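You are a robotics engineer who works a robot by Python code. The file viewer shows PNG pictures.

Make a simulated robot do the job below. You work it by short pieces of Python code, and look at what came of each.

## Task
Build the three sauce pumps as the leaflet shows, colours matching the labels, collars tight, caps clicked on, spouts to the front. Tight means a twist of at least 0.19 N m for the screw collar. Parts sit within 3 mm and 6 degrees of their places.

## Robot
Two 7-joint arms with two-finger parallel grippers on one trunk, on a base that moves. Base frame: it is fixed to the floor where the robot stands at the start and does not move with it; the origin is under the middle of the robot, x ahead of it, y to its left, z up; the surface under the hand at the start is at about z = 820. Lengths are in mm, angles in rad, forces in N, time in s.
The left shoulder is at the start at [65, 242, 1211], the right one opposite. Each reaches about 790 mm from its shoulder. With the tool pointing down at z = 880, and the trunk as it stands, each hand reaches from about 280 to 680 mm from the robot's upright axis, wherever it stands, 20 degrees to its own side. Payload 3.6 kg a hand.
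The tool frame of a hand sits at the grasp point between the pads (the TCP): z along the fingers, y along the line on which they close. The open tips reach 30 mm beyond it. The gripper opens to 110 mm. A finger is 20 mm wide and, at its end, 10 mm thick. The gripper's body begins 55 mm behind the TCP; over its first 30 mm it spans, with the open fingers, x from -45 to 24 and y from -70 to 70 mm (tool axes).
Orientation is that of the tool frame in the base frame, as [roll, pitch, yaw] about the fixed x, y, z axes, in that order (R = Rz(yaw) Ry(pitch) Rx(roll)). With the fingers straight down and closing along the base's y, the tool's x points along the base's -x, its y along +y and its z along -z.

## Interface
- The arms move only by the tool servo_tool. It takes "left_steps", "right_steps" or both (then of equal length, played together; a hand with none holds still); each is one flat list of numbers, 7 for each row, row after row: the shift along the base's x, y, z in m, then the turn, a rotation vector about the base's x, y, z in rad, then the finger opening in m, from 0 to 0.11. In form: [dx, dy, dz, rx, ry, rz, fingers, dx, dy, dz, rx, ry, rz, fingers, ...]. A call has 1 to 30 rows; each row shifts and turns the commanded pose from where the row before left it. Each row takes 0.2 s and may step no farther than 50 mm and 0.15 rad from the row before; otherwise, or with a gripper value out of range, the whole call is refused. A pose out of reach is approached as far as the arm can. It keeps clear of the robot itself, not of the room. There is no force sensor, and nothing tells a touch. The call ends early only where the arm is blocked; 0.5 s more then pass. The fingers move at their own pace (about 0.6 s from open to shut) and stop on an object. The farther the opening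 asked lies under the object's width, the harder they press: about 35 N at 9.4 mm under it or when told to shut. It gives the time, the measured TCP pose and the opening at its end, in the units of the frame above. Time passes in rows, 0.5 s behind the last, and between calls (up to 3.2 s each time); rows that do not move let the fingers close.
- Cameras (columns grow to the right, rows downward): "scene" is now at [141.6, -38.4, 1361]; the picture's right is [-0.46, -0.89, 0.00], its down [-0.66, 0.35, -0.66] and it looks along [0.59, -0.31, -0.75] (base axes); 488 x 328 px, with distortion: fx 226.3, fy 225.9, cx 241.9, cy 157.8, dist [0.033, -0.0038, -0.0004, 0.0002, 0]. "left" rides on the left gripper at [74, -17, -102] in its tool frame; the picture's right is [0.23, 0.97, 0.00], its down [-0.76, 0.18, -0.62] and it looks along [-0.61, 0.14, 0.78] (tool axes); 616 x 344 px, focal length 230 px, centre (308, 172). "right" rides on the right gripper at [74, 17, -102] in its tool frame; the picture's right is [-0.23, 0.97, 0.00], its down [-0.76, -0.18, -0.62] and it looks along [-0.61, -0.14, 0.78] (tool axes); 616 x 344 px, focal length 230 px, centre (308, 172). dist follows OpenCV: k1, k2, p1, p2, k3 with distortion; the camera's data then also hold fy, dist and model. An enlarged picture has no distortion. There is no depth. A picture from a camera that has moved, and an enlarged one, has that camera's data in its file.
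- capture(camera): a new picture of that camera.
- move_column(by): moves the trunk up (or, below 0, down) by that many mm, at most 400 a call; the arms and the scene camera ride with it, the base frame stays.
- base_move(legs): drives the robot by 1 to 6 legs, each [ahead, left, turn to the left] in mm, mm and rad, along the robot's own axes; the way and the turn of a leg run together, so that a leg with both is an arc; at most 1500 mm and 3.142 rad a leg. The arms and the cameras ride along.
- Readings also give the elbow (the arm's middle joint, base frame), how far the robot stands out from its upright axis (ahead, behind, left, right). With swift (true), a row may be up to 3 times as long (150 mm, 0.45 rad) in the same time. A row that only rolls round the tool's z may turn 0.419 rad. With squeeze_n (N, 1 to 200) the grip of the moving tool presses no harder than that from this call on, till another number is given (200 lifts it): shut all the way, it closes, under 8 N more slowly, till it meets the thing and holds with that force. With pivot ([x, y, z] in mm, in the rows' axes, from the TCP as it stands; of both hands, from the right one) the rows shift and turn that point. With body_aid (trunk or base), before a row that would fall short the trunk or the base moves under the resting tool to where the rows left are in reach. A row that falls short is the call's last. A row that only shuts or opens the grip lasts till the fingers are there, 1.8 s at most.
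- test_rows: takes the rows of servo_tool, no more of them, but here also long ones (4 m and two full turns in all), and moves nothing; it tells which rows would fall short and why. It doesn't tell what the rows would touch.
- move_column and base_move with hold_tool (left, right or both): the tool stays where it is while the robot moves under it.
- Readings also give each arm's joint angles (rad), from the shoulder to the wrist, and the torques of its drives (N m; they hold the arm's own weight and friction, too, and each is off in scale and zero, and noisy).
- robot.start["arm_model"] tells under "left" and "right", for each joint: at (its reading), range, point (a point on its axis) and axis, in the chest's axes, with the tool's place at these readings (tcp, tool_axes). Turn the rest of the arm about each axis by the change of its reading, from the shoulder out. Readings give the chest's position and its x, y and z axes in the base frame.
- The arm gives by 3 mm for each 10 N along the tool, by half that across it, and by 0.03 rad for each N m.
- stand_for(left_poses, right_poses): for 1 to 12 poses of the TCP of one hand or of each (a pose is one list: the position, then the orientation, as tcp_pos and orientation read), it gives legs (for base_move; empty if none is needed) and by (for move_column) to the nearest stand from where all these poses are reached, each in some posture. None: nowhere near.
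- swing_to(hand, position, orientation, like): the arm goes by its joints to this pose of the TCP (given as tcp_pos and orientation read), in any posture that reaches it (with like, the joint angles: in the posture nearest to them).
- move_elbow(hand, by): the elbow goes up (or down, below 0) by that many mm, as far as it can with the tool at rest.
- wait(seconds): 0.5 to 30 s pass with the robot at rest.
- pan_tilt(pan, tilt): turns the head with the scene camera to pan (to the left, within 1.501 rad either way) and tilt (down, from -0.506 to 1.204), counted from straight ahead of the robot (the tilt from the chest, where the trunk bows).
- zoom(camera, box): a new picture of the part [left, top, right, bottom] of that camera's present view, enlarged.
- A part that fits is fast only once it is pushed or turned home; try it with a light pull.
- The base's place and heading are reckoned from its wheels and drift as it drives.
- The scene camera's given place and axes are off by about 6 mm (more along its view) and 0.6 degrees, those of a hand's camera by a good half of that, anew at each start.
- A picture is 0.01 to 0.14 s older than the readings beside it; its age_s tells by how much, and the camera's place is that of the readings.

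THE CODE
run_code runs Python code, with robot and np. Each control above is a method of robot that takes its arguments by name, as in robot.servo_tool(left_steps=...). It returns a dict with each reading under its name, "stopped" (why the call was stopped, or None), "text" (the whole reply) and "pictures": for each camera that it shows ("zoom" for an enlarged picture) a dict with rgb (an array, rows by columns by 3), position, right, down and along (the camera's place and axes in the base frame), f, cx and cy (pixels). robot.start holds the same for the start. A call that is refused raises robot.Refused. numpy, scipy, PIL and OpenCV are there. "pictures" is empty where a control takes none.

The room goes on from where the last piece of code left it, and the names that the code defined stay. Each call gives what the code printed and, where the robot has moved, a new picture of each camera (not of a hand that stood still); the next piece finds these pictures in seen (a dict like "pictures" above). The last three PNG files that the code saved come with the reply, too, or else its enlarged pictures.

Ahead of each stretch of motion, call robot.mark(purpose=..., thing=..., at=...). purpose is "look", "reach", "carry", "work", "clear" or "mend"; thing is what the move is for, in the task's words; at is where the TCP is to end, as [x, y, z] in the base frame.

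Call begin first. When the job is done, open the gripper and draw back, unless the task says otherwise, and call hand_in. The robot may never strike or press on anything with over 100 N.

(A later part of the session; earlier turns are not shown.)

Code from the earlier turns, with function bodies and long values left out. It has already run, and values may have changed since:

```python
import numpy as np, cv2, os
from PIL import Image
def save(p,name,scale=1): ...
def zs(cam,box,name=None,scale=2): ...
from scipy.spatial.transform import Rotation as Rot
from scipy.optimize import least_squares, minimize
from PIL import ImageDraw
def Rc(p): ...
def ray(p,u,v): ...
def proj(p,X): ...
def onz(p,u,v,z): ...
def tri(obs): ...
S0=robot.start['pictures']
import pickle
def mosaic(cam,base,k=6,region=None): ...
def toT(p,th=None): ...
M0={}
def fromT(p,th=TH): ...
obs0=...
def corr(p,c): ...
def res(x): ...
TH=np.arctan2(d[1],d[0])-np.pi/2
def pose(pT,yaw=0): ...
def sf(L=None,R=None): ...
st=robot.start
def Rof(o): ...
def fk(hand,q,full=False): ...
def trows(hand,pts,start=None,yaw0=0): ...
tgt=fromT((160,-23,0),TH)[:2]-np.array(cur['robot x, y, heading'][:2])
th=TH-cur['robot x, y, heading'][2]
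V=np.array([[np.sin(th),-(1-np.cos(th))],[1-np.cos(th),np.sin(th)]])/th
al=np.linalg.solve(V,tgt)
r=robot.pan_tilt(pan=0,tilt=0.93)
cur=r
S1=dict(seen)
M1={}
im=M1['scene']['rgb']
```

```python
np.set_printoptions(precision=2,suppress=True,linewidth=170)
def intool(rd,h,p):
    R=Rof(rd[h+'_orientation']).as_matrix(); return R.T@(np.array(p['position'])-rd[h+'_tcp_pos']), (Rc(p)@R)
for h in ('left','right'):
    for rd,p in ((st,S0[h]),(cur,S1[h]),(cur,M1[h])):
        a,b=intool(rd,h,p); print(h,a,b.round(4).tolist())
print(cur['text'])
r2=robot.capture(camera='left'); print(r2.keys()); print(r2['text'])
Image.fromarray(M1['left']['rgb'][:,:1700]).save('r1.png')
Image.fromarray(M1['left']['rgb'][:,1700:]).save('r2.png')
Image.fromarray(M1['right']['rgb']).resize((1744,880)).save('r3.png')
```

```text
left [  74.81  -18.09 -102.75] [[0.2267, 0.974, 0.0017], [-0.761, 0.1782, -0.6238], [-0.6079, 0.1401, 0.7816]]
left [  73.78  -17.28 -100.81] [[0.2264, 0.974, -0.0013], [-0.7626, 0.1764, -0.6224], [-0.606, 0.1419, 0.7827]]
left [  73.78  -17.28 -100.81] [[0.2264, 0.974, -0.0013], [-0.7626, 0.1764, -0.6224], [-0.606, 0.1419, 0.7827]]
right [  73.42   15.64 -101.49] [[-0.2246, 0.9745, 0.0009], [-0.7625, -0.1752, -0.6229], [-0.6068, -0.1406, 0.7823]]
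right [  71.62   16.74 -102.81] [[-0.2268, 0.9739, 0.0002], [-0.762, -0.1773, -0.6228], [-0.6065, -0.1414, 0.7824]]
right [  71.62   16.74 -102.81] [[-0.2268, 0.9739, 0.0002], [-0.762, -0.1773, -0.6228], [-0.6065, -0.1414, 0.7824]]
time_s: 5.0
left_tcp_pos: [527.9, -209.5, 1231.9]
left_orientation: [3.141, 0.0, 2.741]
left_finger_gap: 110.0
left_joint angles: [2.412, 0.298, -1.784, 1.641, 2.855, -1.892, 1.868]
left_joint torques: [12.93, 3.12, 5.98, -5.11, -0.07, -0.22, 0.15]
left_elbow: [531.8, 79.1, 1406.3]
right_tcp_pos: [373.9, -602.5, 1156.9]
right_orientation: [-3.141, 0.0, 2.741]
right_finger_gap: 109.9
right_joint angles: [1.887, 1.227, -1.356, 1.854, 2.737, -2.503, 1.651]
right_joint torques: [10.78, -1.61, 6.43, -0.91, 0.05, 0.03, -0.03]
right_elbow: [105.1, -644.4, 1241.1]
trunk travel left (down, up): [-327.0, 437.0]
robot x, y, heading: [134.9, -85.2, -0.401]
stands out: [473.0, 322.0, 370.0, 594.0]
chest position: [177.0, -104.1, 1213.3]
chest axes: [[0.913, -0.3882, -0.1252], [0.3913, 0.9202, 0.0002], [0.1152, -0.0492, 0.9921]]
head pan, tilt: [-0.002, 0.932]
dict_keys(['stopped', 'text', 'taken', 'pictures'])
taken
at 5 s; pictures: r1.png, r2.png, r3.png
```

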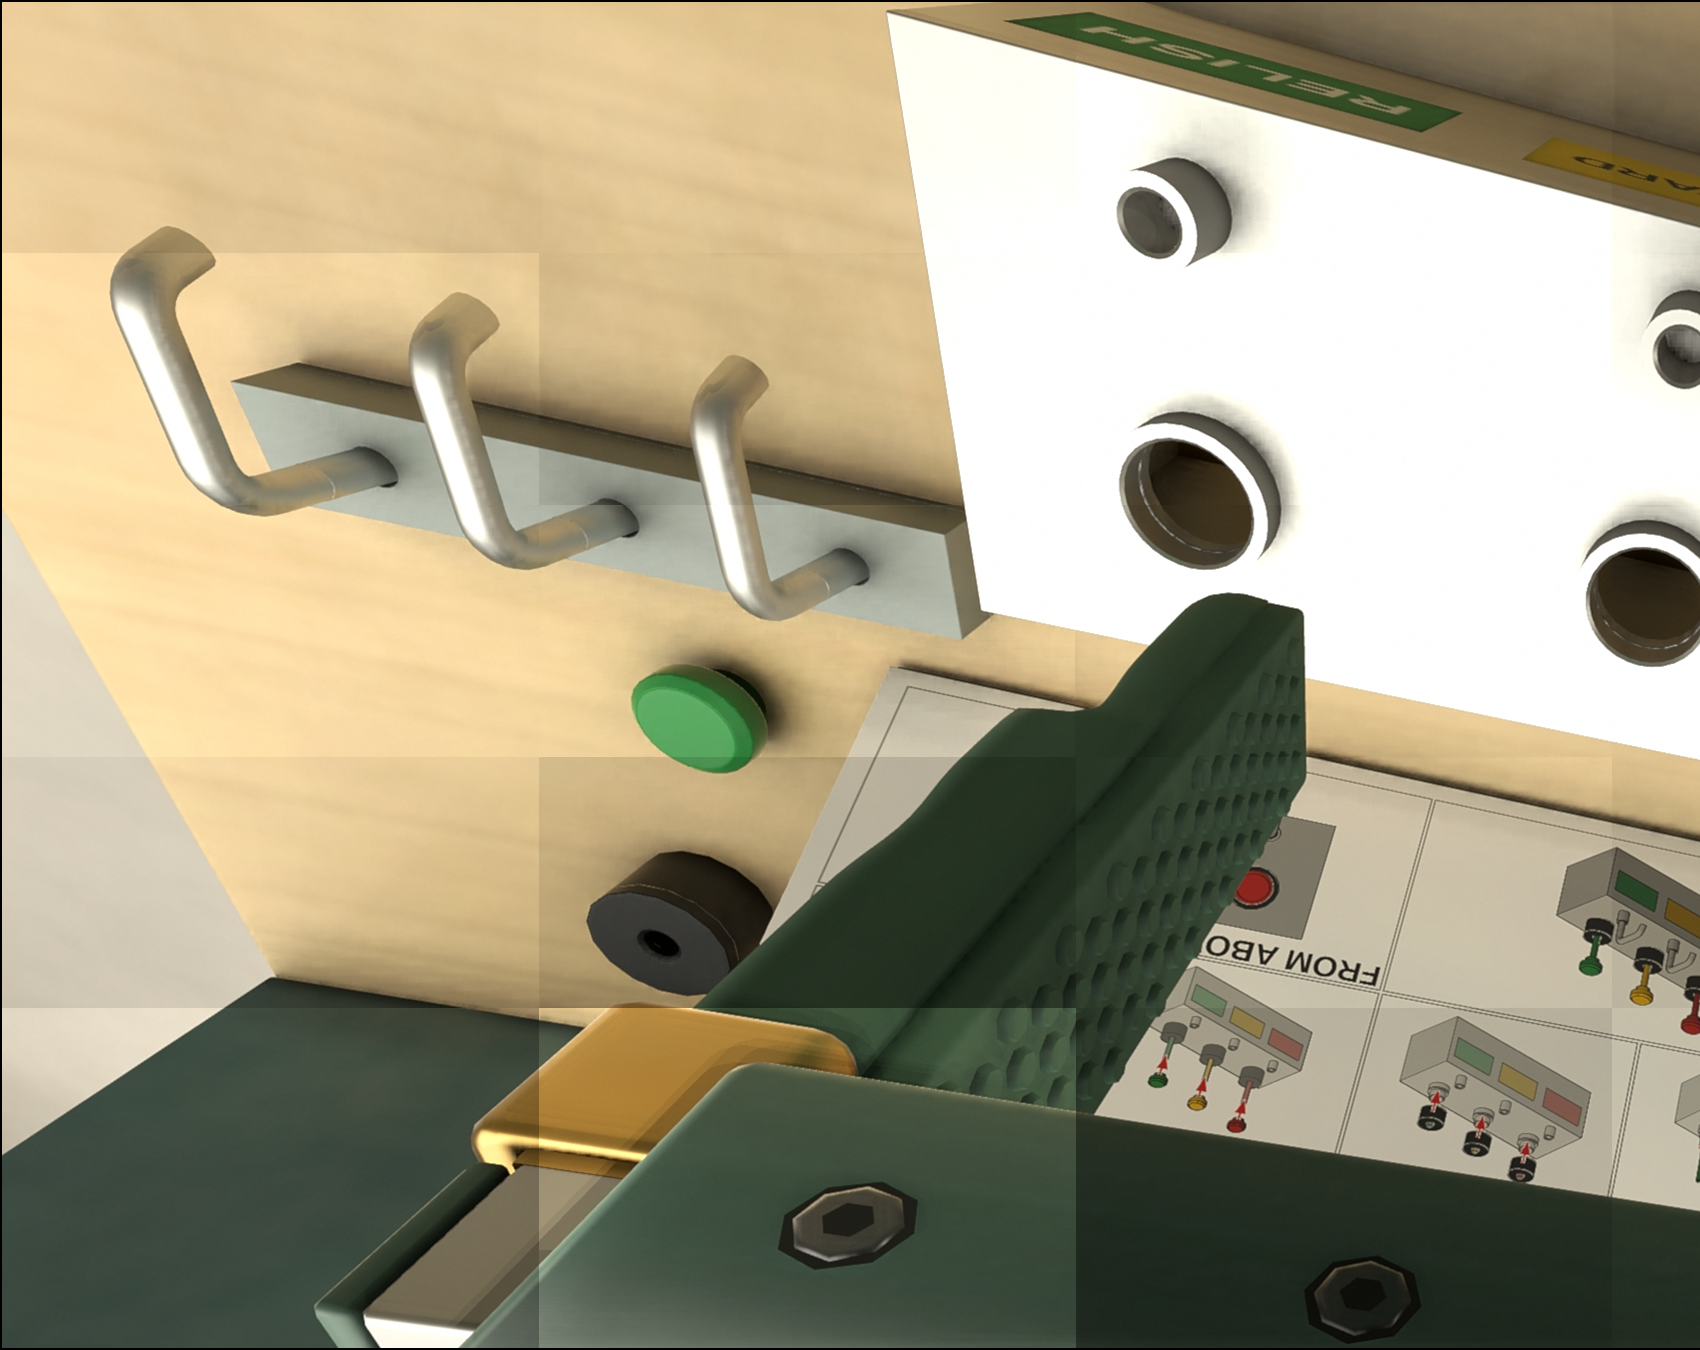

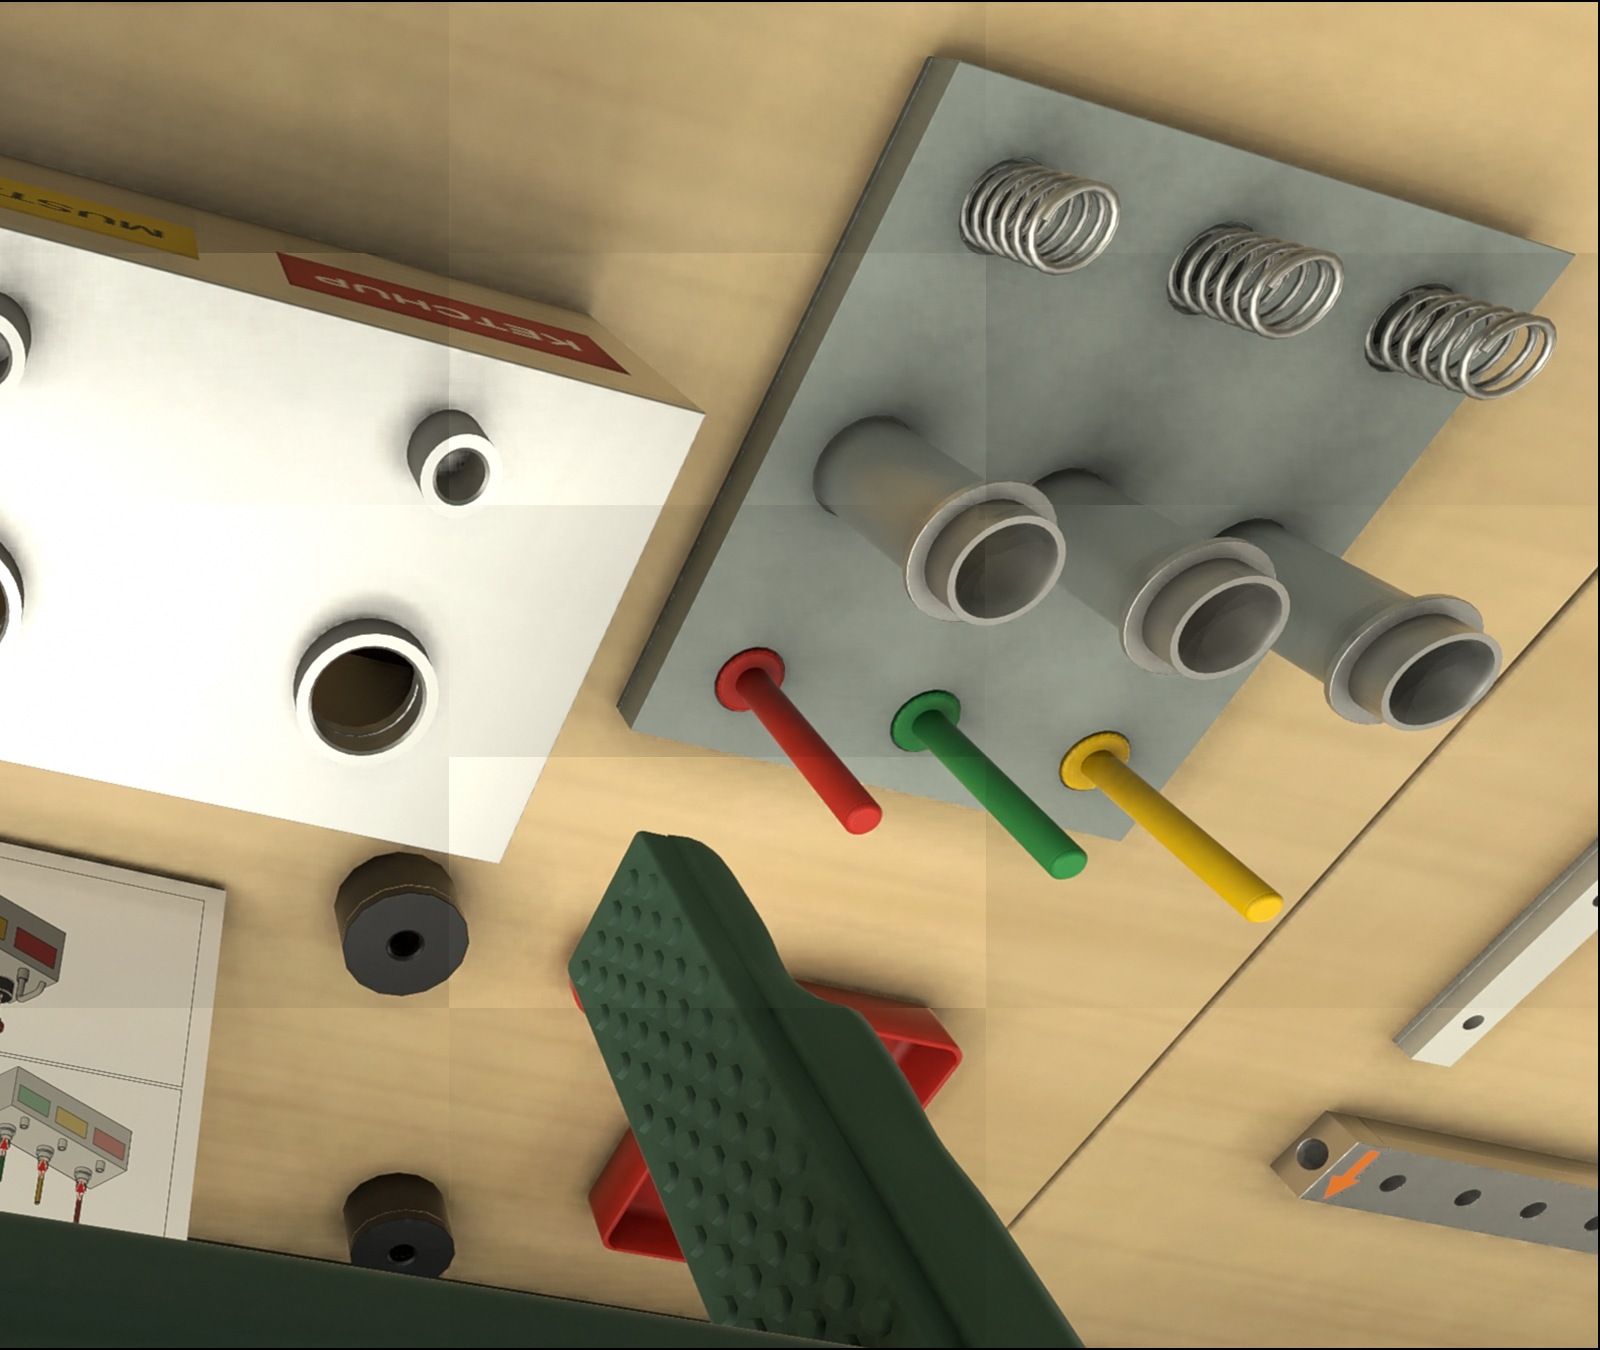

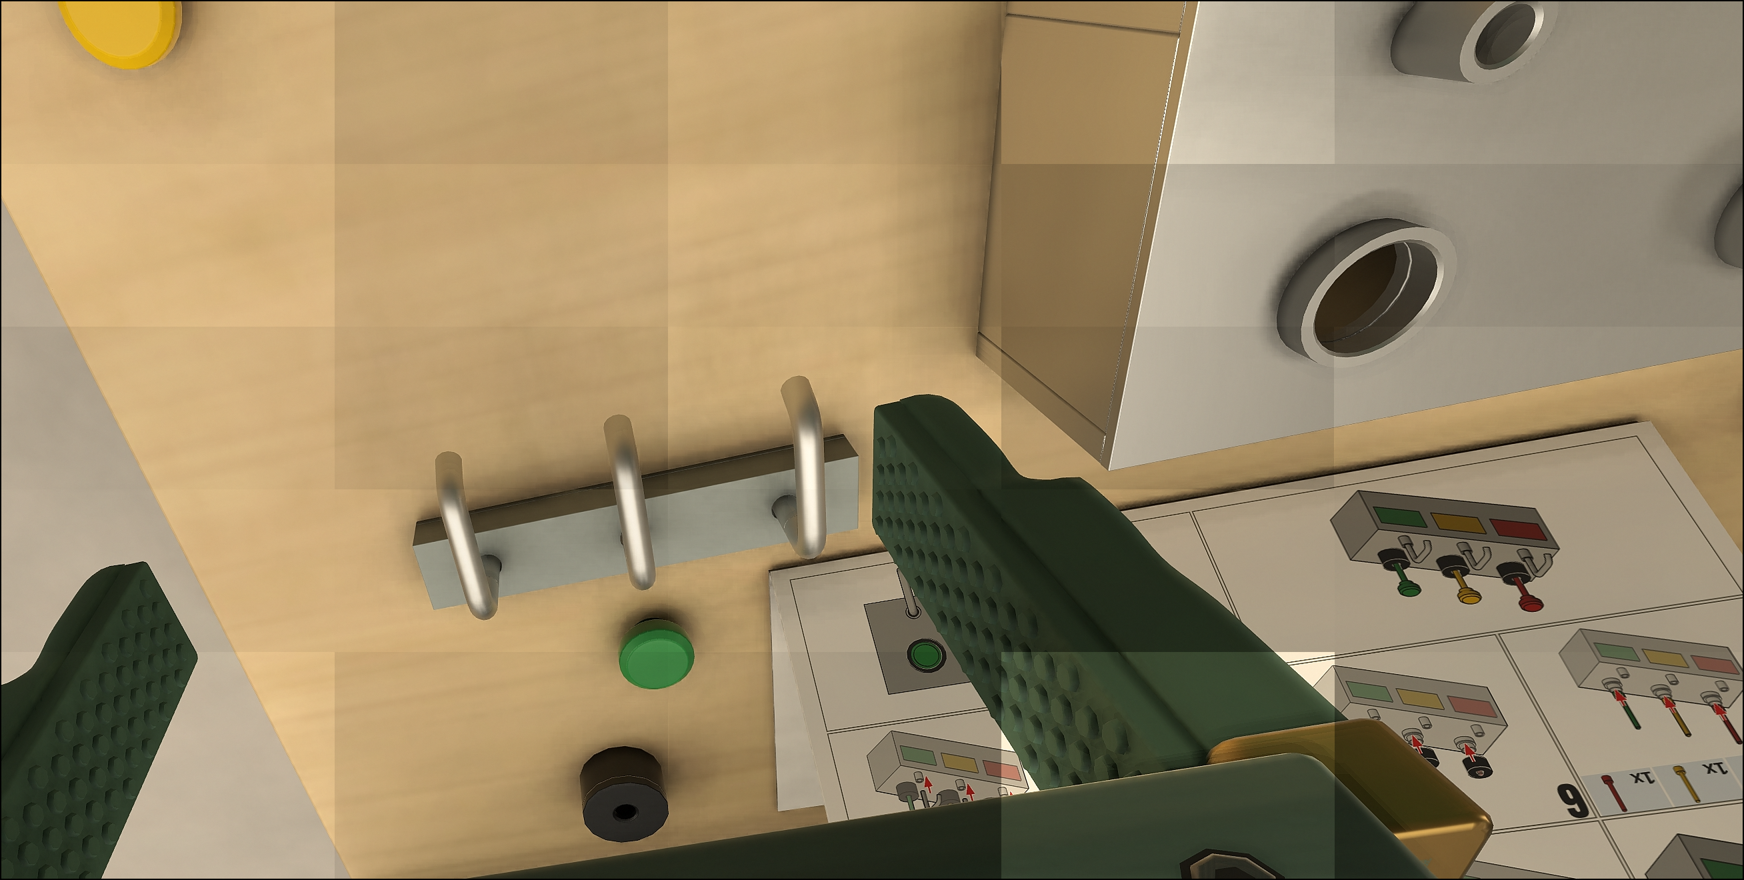

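```python
def off(d,ox,oy,k=1): return {n:(v[0]*k+ox,v[1]*k+oy) for n,v in d.items()}
o1s=off(dict(tFL=(812,568),tBL=(893,272),bFL=(903,717),KTL=(871,601),KTR=(1142,602),KBL=(906,664),KBR=(1156,665),MTL=(1209,602),MTR=(1481,603),MBL=(1219,666),MBR=(1472,666),ringR=(1026,347),ringY=(1345,347),sockR=(990,472),sockY=(1344,472),ballr=(1184,947),bally=(1344,947),c1=(540,524),c2=(336,524),c3=(134,524),plR=(604,345),plG=(416,345),plY=(231,345),rFL=(80,909),rFR=(656,912),rBR=(795,447),brBL=(1110,912),brFL=(1104,992),colL=(893,40),colL2=(948,263)),0,400)
o1s|=off(dict(tFR=(575,569),tBR=(494,272),bFR=(484,720),RTL=(241,603),RTR=(515,604),RBL=(227,666),RBR=(480,667),ringG=(357,348),sockG=(393,472),srFL=(555,375),srFR=(1012,376),srBL=(539,315),colR=(728,86),capG=(715,228)),1308,400)
o1l=dict(tFR=(887,11),tBR=(982,610),RTR=(1004,21),RTL=(1421,132),RBL=(1462,114),RBR=(1090,12),MTR=(1522,159),sockG=(1149,221),ringG=(1188,498),srFR=(231,381),srFL=(945,535),srBL=(962,639),colR=(660,940),capG=(694,723))
o1l|=off(dict(tFL=(705,413),tBL=(500,863),bFL=(587,312),KTL=(630,374),KTR=(289,283),KBR=(275,252),MTL=(199,260),sockR=(461,475),ringR=(366,698),c1=(1006,570),c2=(1230,628),c3=(1441,679),plR=(864,819),plG=(1068,864),plY=(1264,908),rFR=(961,62),rFL=(1575,254),rBR=(631,728),colL2=(404,943),colL=(402,1252)),1700,0)
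o1r=off(dict(tBR=(1109,470),sockG=(1508,36),ringG=(1379,299),srFR=(414,546),srFL=(858,456),srBL=(857,529),colR=(625,812),capG=(656,659)),0,0,1.5)
# nominal mounts
MN={}
for h,sg in (('left',1),('right',-1)):
    Rm=np.array([[0.2265*sg,0.974,0],[-0.762,0.1772*sg,-0.6228],[-0.6066,0.1411*sg,0.7823]]); U,_,Vt=np.linalg.svd(Rm)
    MN[h]=(np.array([74.,-17.*sg,-102.]),U@Vt)
def toolpose(h,rd,p):
    R1=Rof(rd[h+'_orientation']); R2=Rot.from_matrix(Rc(p).T@MN[h][1])
    R=Rot.concatenate([R1,R2]).mean().as_matrix()
    P2=np.array(p['position'])-R@MN[h][0]
    return 0.6*np.array(rd[h+'_tcp_pos'])+0.4*P2,R
def camfrom(p,P,R,mount):
    t,Rm=mount; q=dict(p); q['position']=P+R@t; q['right'],q['down'],q['along']=Rm@R.T; return q
def mount_of(h,c): return (MN[h][0]+c[:3],Rot.from_rotvec(c[3:]).as_matrix()@MN[h][1])
for h in ('left','right'):
    q=camfrom(M1[h],np.zeros(3),np.eye(3),MN[h])
    im=Image.fromarray(M1[h]['rgb']); dr=ImageDraw.Draw(im); tiles=[]
    for sy in (-1,1):
        uv=proj(q,[[10,55*sy,30],[-10,55*sy,30],[-10,55*sy,0],[10,55*sy,0],[10,55*sy,30],[10,65*sy,30]]); dr.line([tuple(x) for x in uv],fill='red'); print(h,uv[:2])
        c=uv[:2].mean(0).astype(int); tiles.append(im.crop((c[0]-200,c[1]-180,c[0]+200,c[1]+220)).resize((800,800),Image.LANCZOS)); print(c-[200,180])
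    Image.fromarray(np.hstack(tiles)).save(h+'_f.png')
```

```text
left [[1328.12  626.5 ]
 [1328.5   800.83]]
[1128  533]
left [[2352.22  844.51]
 [2276.97  986.29]]
[2114  735]
right [[263.78 844.51]
 [339.03 986.29]]
[101 735]
right [[1287.88  626.5 ]
 [1287.5   800.83]]
[1087  533]
at 5 s; pictures: left_f.png, right_f.png
```

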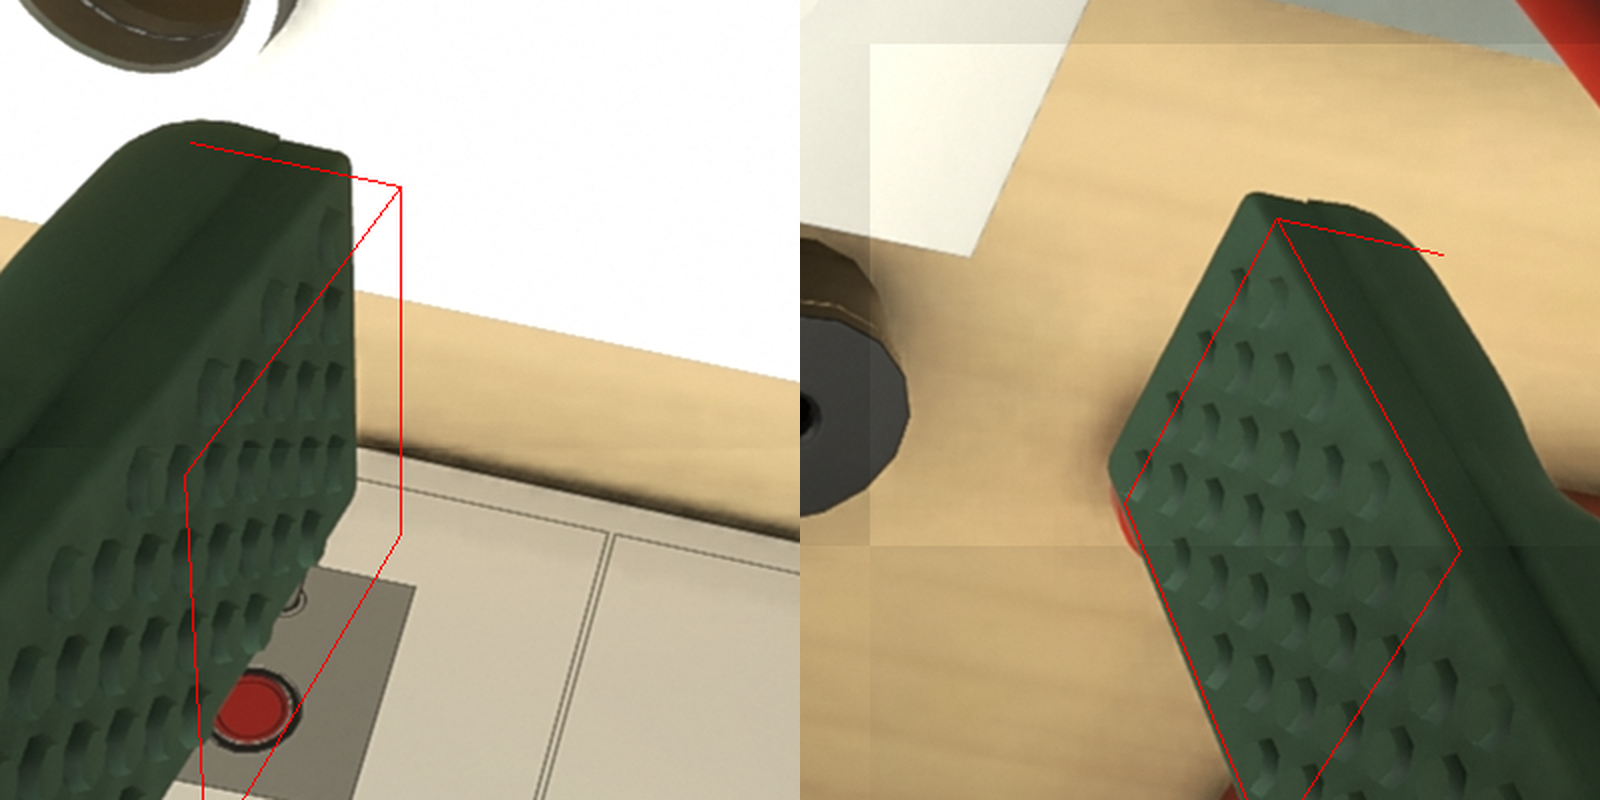

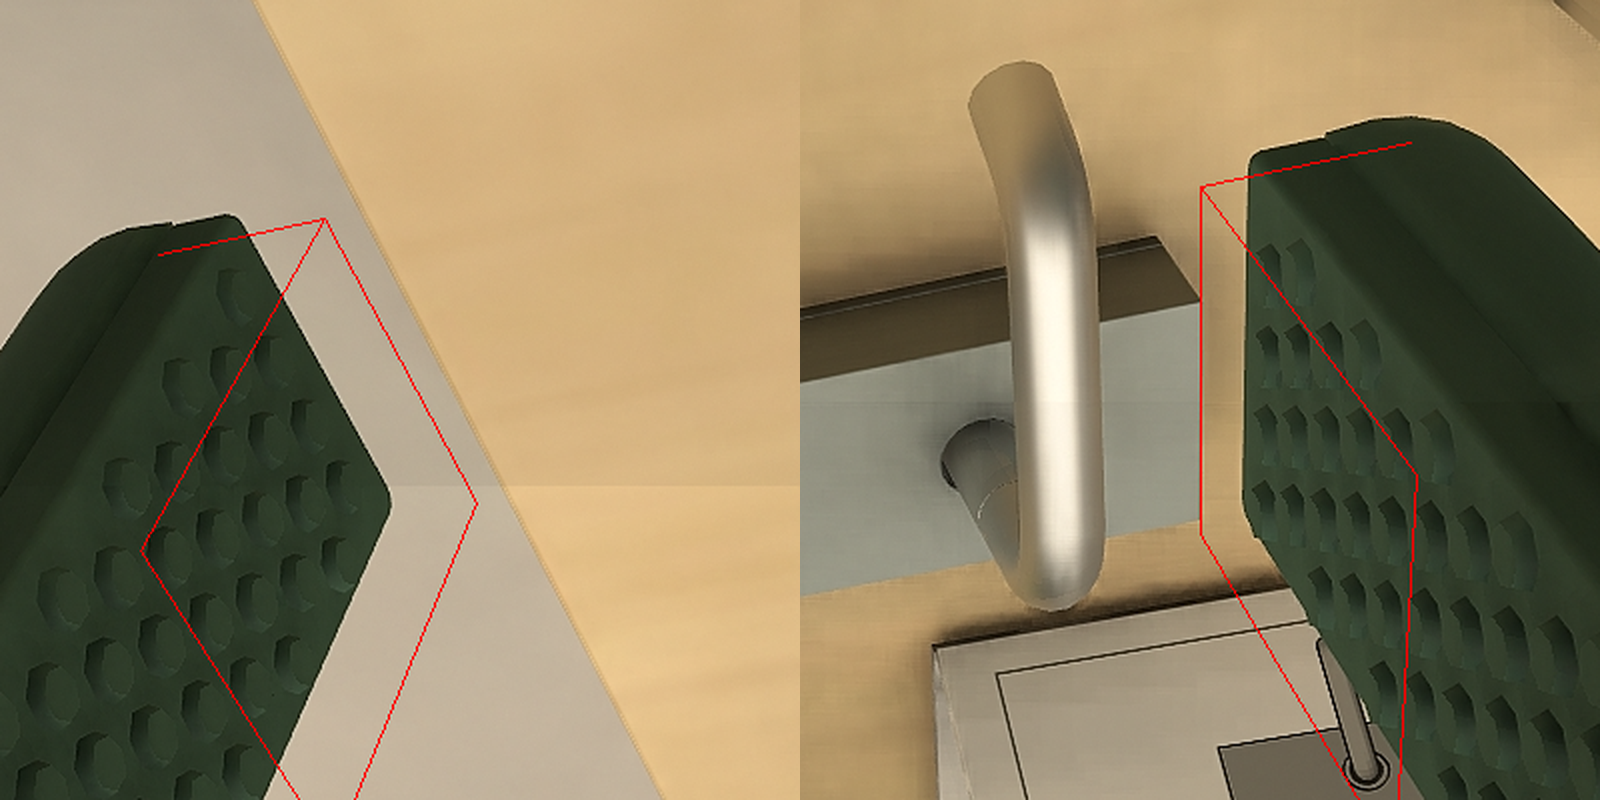

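```python
FING={'left':[((1,-1),(1128+351/2,533+155/2)),((-1,-1),(1128+357/2,533+488/2)),((1,1),(2114+451/2,735+190/2)),((-1,1),(2114+306/2,735+468/2))],
'right':[((1,-1),(101+237/2,735+212/2)),((-1,-1),(101+394/2,735+503/2)),((1,1),(1087+449/2,533+155/2)),((-1,1),(1087+442/2,533+513/2))]}
views=[]
for c in ('scene','right','left'):
    k,o=obs0[c]; o={n:(k*v[0],k*v[1]) for n,v in o.items() if n not in ('s1','s2','s3','pbR')}
    views.append(dict(cam=c,pic=M0[c],obs=o,stand=0,pose=None if c=='scene' else toolpose(c,st,M0[c]),sig=1.6))
for c,o in (('scene',o1s),('right',o1r),('left',o1l)):
    views.append(dict(cam=c,pic=M1[c],obs=o,stand=1,pose=None if c=='scene' else toolpose(c,cur,M1[c]),sig=1.2))
names=sorted({n for v in views for n in v['obs']})
def Rz(a): return Rot.from_euler('z',a).as_matrix()
X0=np.array([tri([(v['pic'],*v['obs'][n]) for v in views if n in v['obs']])[0] for n in names])
CI={'scene':0,'right':1,'left':2}
nv=len(views)
def viewcam(v,C,dp,S):
    c=C[CI[v['cam']]]
    if v['cam']=='scene':
        q=corr(v['pic'],c+dp)
    else:
        P,R=v['pose']; q=camfrom(v['pic'],P+dp[:3],Rot.from_rotvec(dp[3:]).as_matrix()@R,mount_of(v['cam'],c))
    if v['stand']==0:
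        R=Rz(S[2]); q['position']=R@q['position']+[S[0],S[1],0]
        for k in ('right','down','along'): q[k]=R@q[k]
    return q
def unpack(x): return x[:18].reshape(3,6),x[18:18+6*nv].reshape(nv,6),x[18+6*nv:21+6*nv],x[21+6*nv:24+6*nv],x[24+6*nv:].reshape(-1,3)
def res(x):
    C,DP,S,F,X=unpack(x); out=[]
    for v,dp in zip(views,DP):
        q=viewcam(v,C,dp,S); idx=[names.index(n) for n in v['obs']]
        out+=list(((proj(q,X[idx])-np.array(list(v['obs'].values())))/v['sig']).ravel())
        out+=list(dp[:3]/0.5)+list(dp[3:]/0.0008)
    out+=list(C[0,:3]/5)+list(C[0,3:]/0.008)
    for h in ('right','left'):
        c=C[CI[h]]; out+=list(c[:3]/3)+list(c[3:]/0.004)
        q=camfrom(M1[h],np.zeros(3),np.eye(3),mount_of(h,c))
        for (sx,sy),uv in FING[h]: out+=list((proj(q,[sx*(10+F[0]),sy*(55+F[1]),30+F[2]])[0]-uv)/1.0)
    out+=[F[0]/0.5,F[1]/1.5,F[2]/0.5]+list(S/[10,10,0.02])
    g=lambda n:X[names.index(n)]
    for grp in (['tFL','tFR','tBL','tBR'],['ringR','ringY','ringG'],['sockR','sockY','sockG'],['c1','c2','c3'],['plR','plG','plY'],['KTL','KTR','MTL','MTR','RTL','RTR'],['KBL','KBR','MBL','MBR','RBL','RBR'],['rFL','rFR','rBR'],['colL','colL2','colR'],['srFL','srFR','srBL'],['bFL','bFR']):
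        for n in grp[1:]: out.append((g(n)[2]-g(grp[0])[2])/0.15)
    for a,b in (('tFL','bFL'),('tFR','bFR')): out+=list((g(a)-g(b))[:2]/0.3)
    return np.array(out)
xs=np.r_[np.tile([1,1,1,.002,.002,.002],3+nv),1,1,.002,1,1,1,np.ones(X0.size)]
sol=least_squares(res,np.r_[np.zeros(24+6*nv),X0.ravel()],loss='soft_l1',x_scale=xs)
C,DP,S,F,X=unpack(sol.x); P1=dict(zip(names,X))
d=P1['tFL']-P1['tFR']; TH=np.arctan2(d[1],d[0])-np.pi/2; print('TH',TH,np.sqrt(np.mean(sol.fun**2)),'S',S*[1,1,1000],'F',F)
print(np.c_[C[:,:3],np.degrees(C[:,3:])]); print(np.c_[DP[:,:3],np.degrees(DP[:,3:])])
sd=np.sqrt(np.diag(np.linalg.inv(sol.jac.T@sol.jac))); print(unpack(sd)[0][:,:3],np.degrees(unpack(sd)[0][:,3:]),unpack(sd)[3])
for n in names: print(n,toT(P1[n]))
```

```text
TH -0.40363342538030667 0.9613320763446437 S [-4.06  0.87  8.02] F [-0.26  1.11 -0.02]
[[-3.08  0.38  0.88  0.17  0.67  0.01]
 [-3.85  0.56  5.33  0.1  -0.03  0.16]
 [-0.02  1.78 -2.29  0.16 -0.02 -0.05]]
[[ 0.06 -0.12 -0.01 -0.01 -0.01  0.  ]
 [-0.04  0.31 -0.03 -0.    0.01  0.  ]
 [-0.01 -0.19  0.41 -0.02 -0.01 -0.  ]
 [-0.09  0.12  0.02  0.02  0.01 -0.  ]
 [-0.26 -0.2   0.12 -0.02 -0.    0.02]
 [ 0.35  0.07 -0.71  0.04 -0.   -0.01]]
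[[0.91 1.2  2.04]
 [1.11 0.38 1.93]
 [1.15 0.35 2.02]] [[0.12 0.08 0.06]
 [0.12 0.1  0.05]
 [0.11 0.08 0.05]] [0.16 0.84 0.5 ]
KBL [558.42 154.63 869.35]
KBR [558.61  54.79 869.36]
KTL [558.57 154.7  917.56]
KTR [558.42  54.42 917.53]
MBL [558.01  29.54 869.39]
MBR [558.29 -70.51 869.36]
MTL [558.55  29.5  917.59]
MTR [558.49 -70.94 917.55]
RBL [558.33 -96.05 869.35]
RBR [ 558.39 -195.95  869.32]
RTL [558.43 -95.95 917.59]
RTR [ 558.42 -196.14  917.55]
bFL [559.   169.14 819.5 ]
bFR [ 559.01 -210.81  819.5 ]
ballr [458.43  39.59 834.27]
bally [458.33 -20.49 834.9 ]
brBL [472.92  69.67 828.02]
brFL [443.78  69.47 827.44]
c1 [578.17 274.76 940.63]
c2 [578.34 350.04 940.64]
c3 [577.82 424.61 940.65]
capG [ 831.34 -380.6   840.27]
colL [983.29 249.94 850.84]
colL2 [798.92 184.56 850.84]
colR [ 937.77 -414.85  850.83]
plG [658.99 349.93 947.02]
plR [658.91 275.06 947.02]
plY [659.04 424.93 947.03]
rBR [689.01 240.94 839.37]
rFL [469.07 460.66 839.38]
rFR [469.02 240.66 839.38]
ringG [ 652.42 -145.6   952.55]
ringR [653.36 104.27 952.51]
ringY [652.8  -20.8  952.47]
sockG [ 583.42 -146.05  965.56]
sockR [583.27 104.38 965.57]
sockY [583.29 -20.67 965.59]
srBL [ 769.39 -272.27  843.48]
srFL [ 729.78 -271.89  843.48]
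srFR [ 729.68 -492.06  843.5 ]
tBL [703.87 169.94 941.45]
tBR [ 703.6  -210.82  941.5 ]
tFL [558.97 169.34 941.47]
tFR [ 558.97 -210.78  941.44]
at 5 s; pictures: none, as the robot has not moved
```

```python
from scipy.ndimage import map_coordinates, gaussian_filter
MOUNT={h:mount_of(h,C[CI[h]]) for h in ('left','right')}; CS=C[0].copy()
RT=Rz(-TH)   # base -> table
def camT(q):
    q=dict(q); q['position']=RT@q['position']
    for k in ('right','down','along'): q[k]=RT@q[k]
    return q
VT=[camT(viewcam(v,C,dp,S)) for v,dp in zip(views,DP)]
PT={n:toT(P1[n]) for n in names}
def circ(c,r,n=72,a0=0,a1=2*np.pi):
    a=np.linspace(a0,a1,n); return np.array(c,float)+r*np.c_[np.cos(a),np.sin(a),0*a]
def sample(p,uv,sm=0.8):
    key='_g%.1f'%sm
    if key not in p: p[key]=np.stack([gaussian_filter(p['rgb'][...,i].astype(np.float32),sm) for i in range(3)],-1)
    g=p[key]; return np.stack([map_coordinates(g[...,i],[uv[...,1]-0.5,uv[...,0]-0.5],order=1,mode='constant',cval=np.nan) for i in range(3)],-1)
def ortho(p,c,half,ppm=16,rs=(),grid=5):
    n=int(2*half*ppm); a=(np.arange(n)+0.5)/ppm-half
    Y,Xx=np.meshgrid(-a,-a); pts=np.c_[Xx.ravel(),Y.ravel(),0*Xx.ravel()]+c
    im=np.nan_to_num(sample(p,proj(p,pts),0.3)).reshape(n,n,3).astype(np.uint8); I=Image.fromarray(im); d=ImageDraw.Draw(I)
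    for k in np.arange(-int(half),int(half)+1):
        L=12 if k%5==0 else 5
        d.line([(n/2+k*ppm,n/2-L/2),(n/2+k*ppm,n/2+L/2)],fill='red'); d.line([(n/2-L/2,n/2+k*ppm),(n/2+L/2,n/2+k*ppm)],fill='red')
    for r_ in rs:
        for t in np.arange(0,2*np.pi,0.1): x,y=n/2+r_*ppm*np.cos(t),n/2+r_*ppm*np.sin(t); d.ellipse([x-1,y-1,x+1,y+1],fill='cyan')
    return np.array(I)
def tile(ims,name,cols=3):
    h=max(i.shape[0] for i in ims); w=max(i.shape[1] for i in ims); rows=(len(ims)+cols-1)//cols
    o=np.zeros((rows*h,min(cols,len(ims))*w,3),np.uint8)
    for k,i in enumerate(ims): o[k//cols*h:k//cols*h+i.shape[0],k%cols*w:k%cols*w+i.shape[1]]=i
    Image.fromarray(o).save(name)
sc,rg,lf=VT[3],VT[4],VT[5]
tile([ortho(lf,PT['ringR'],27,10),ortho(rg,PT['ringG'],27,10),ortho(lf,PT['c1'],27,10),ortho(sc,PT['c1'],27,10),ortho(lf,PT['sockR'],13.5,20),ortho(rg,PT['sockG'],13.5,20)],'r1.png')
tile([ortho(lf,PT['plR'],13.5,20),ortho(lf,PT['plR']*[1,1,0]+[0,0,840],20,13.5),ortho(lf,PT['colL2'],30,9),ortho(rg,PT['colR'],30,9),ortho(rg,PT['capG'],27,10),ortho(sc,PT['bally'],13.5,20)],'r2.png')
```

```text
at 5 s; pictures: r1.png, r2.png
```

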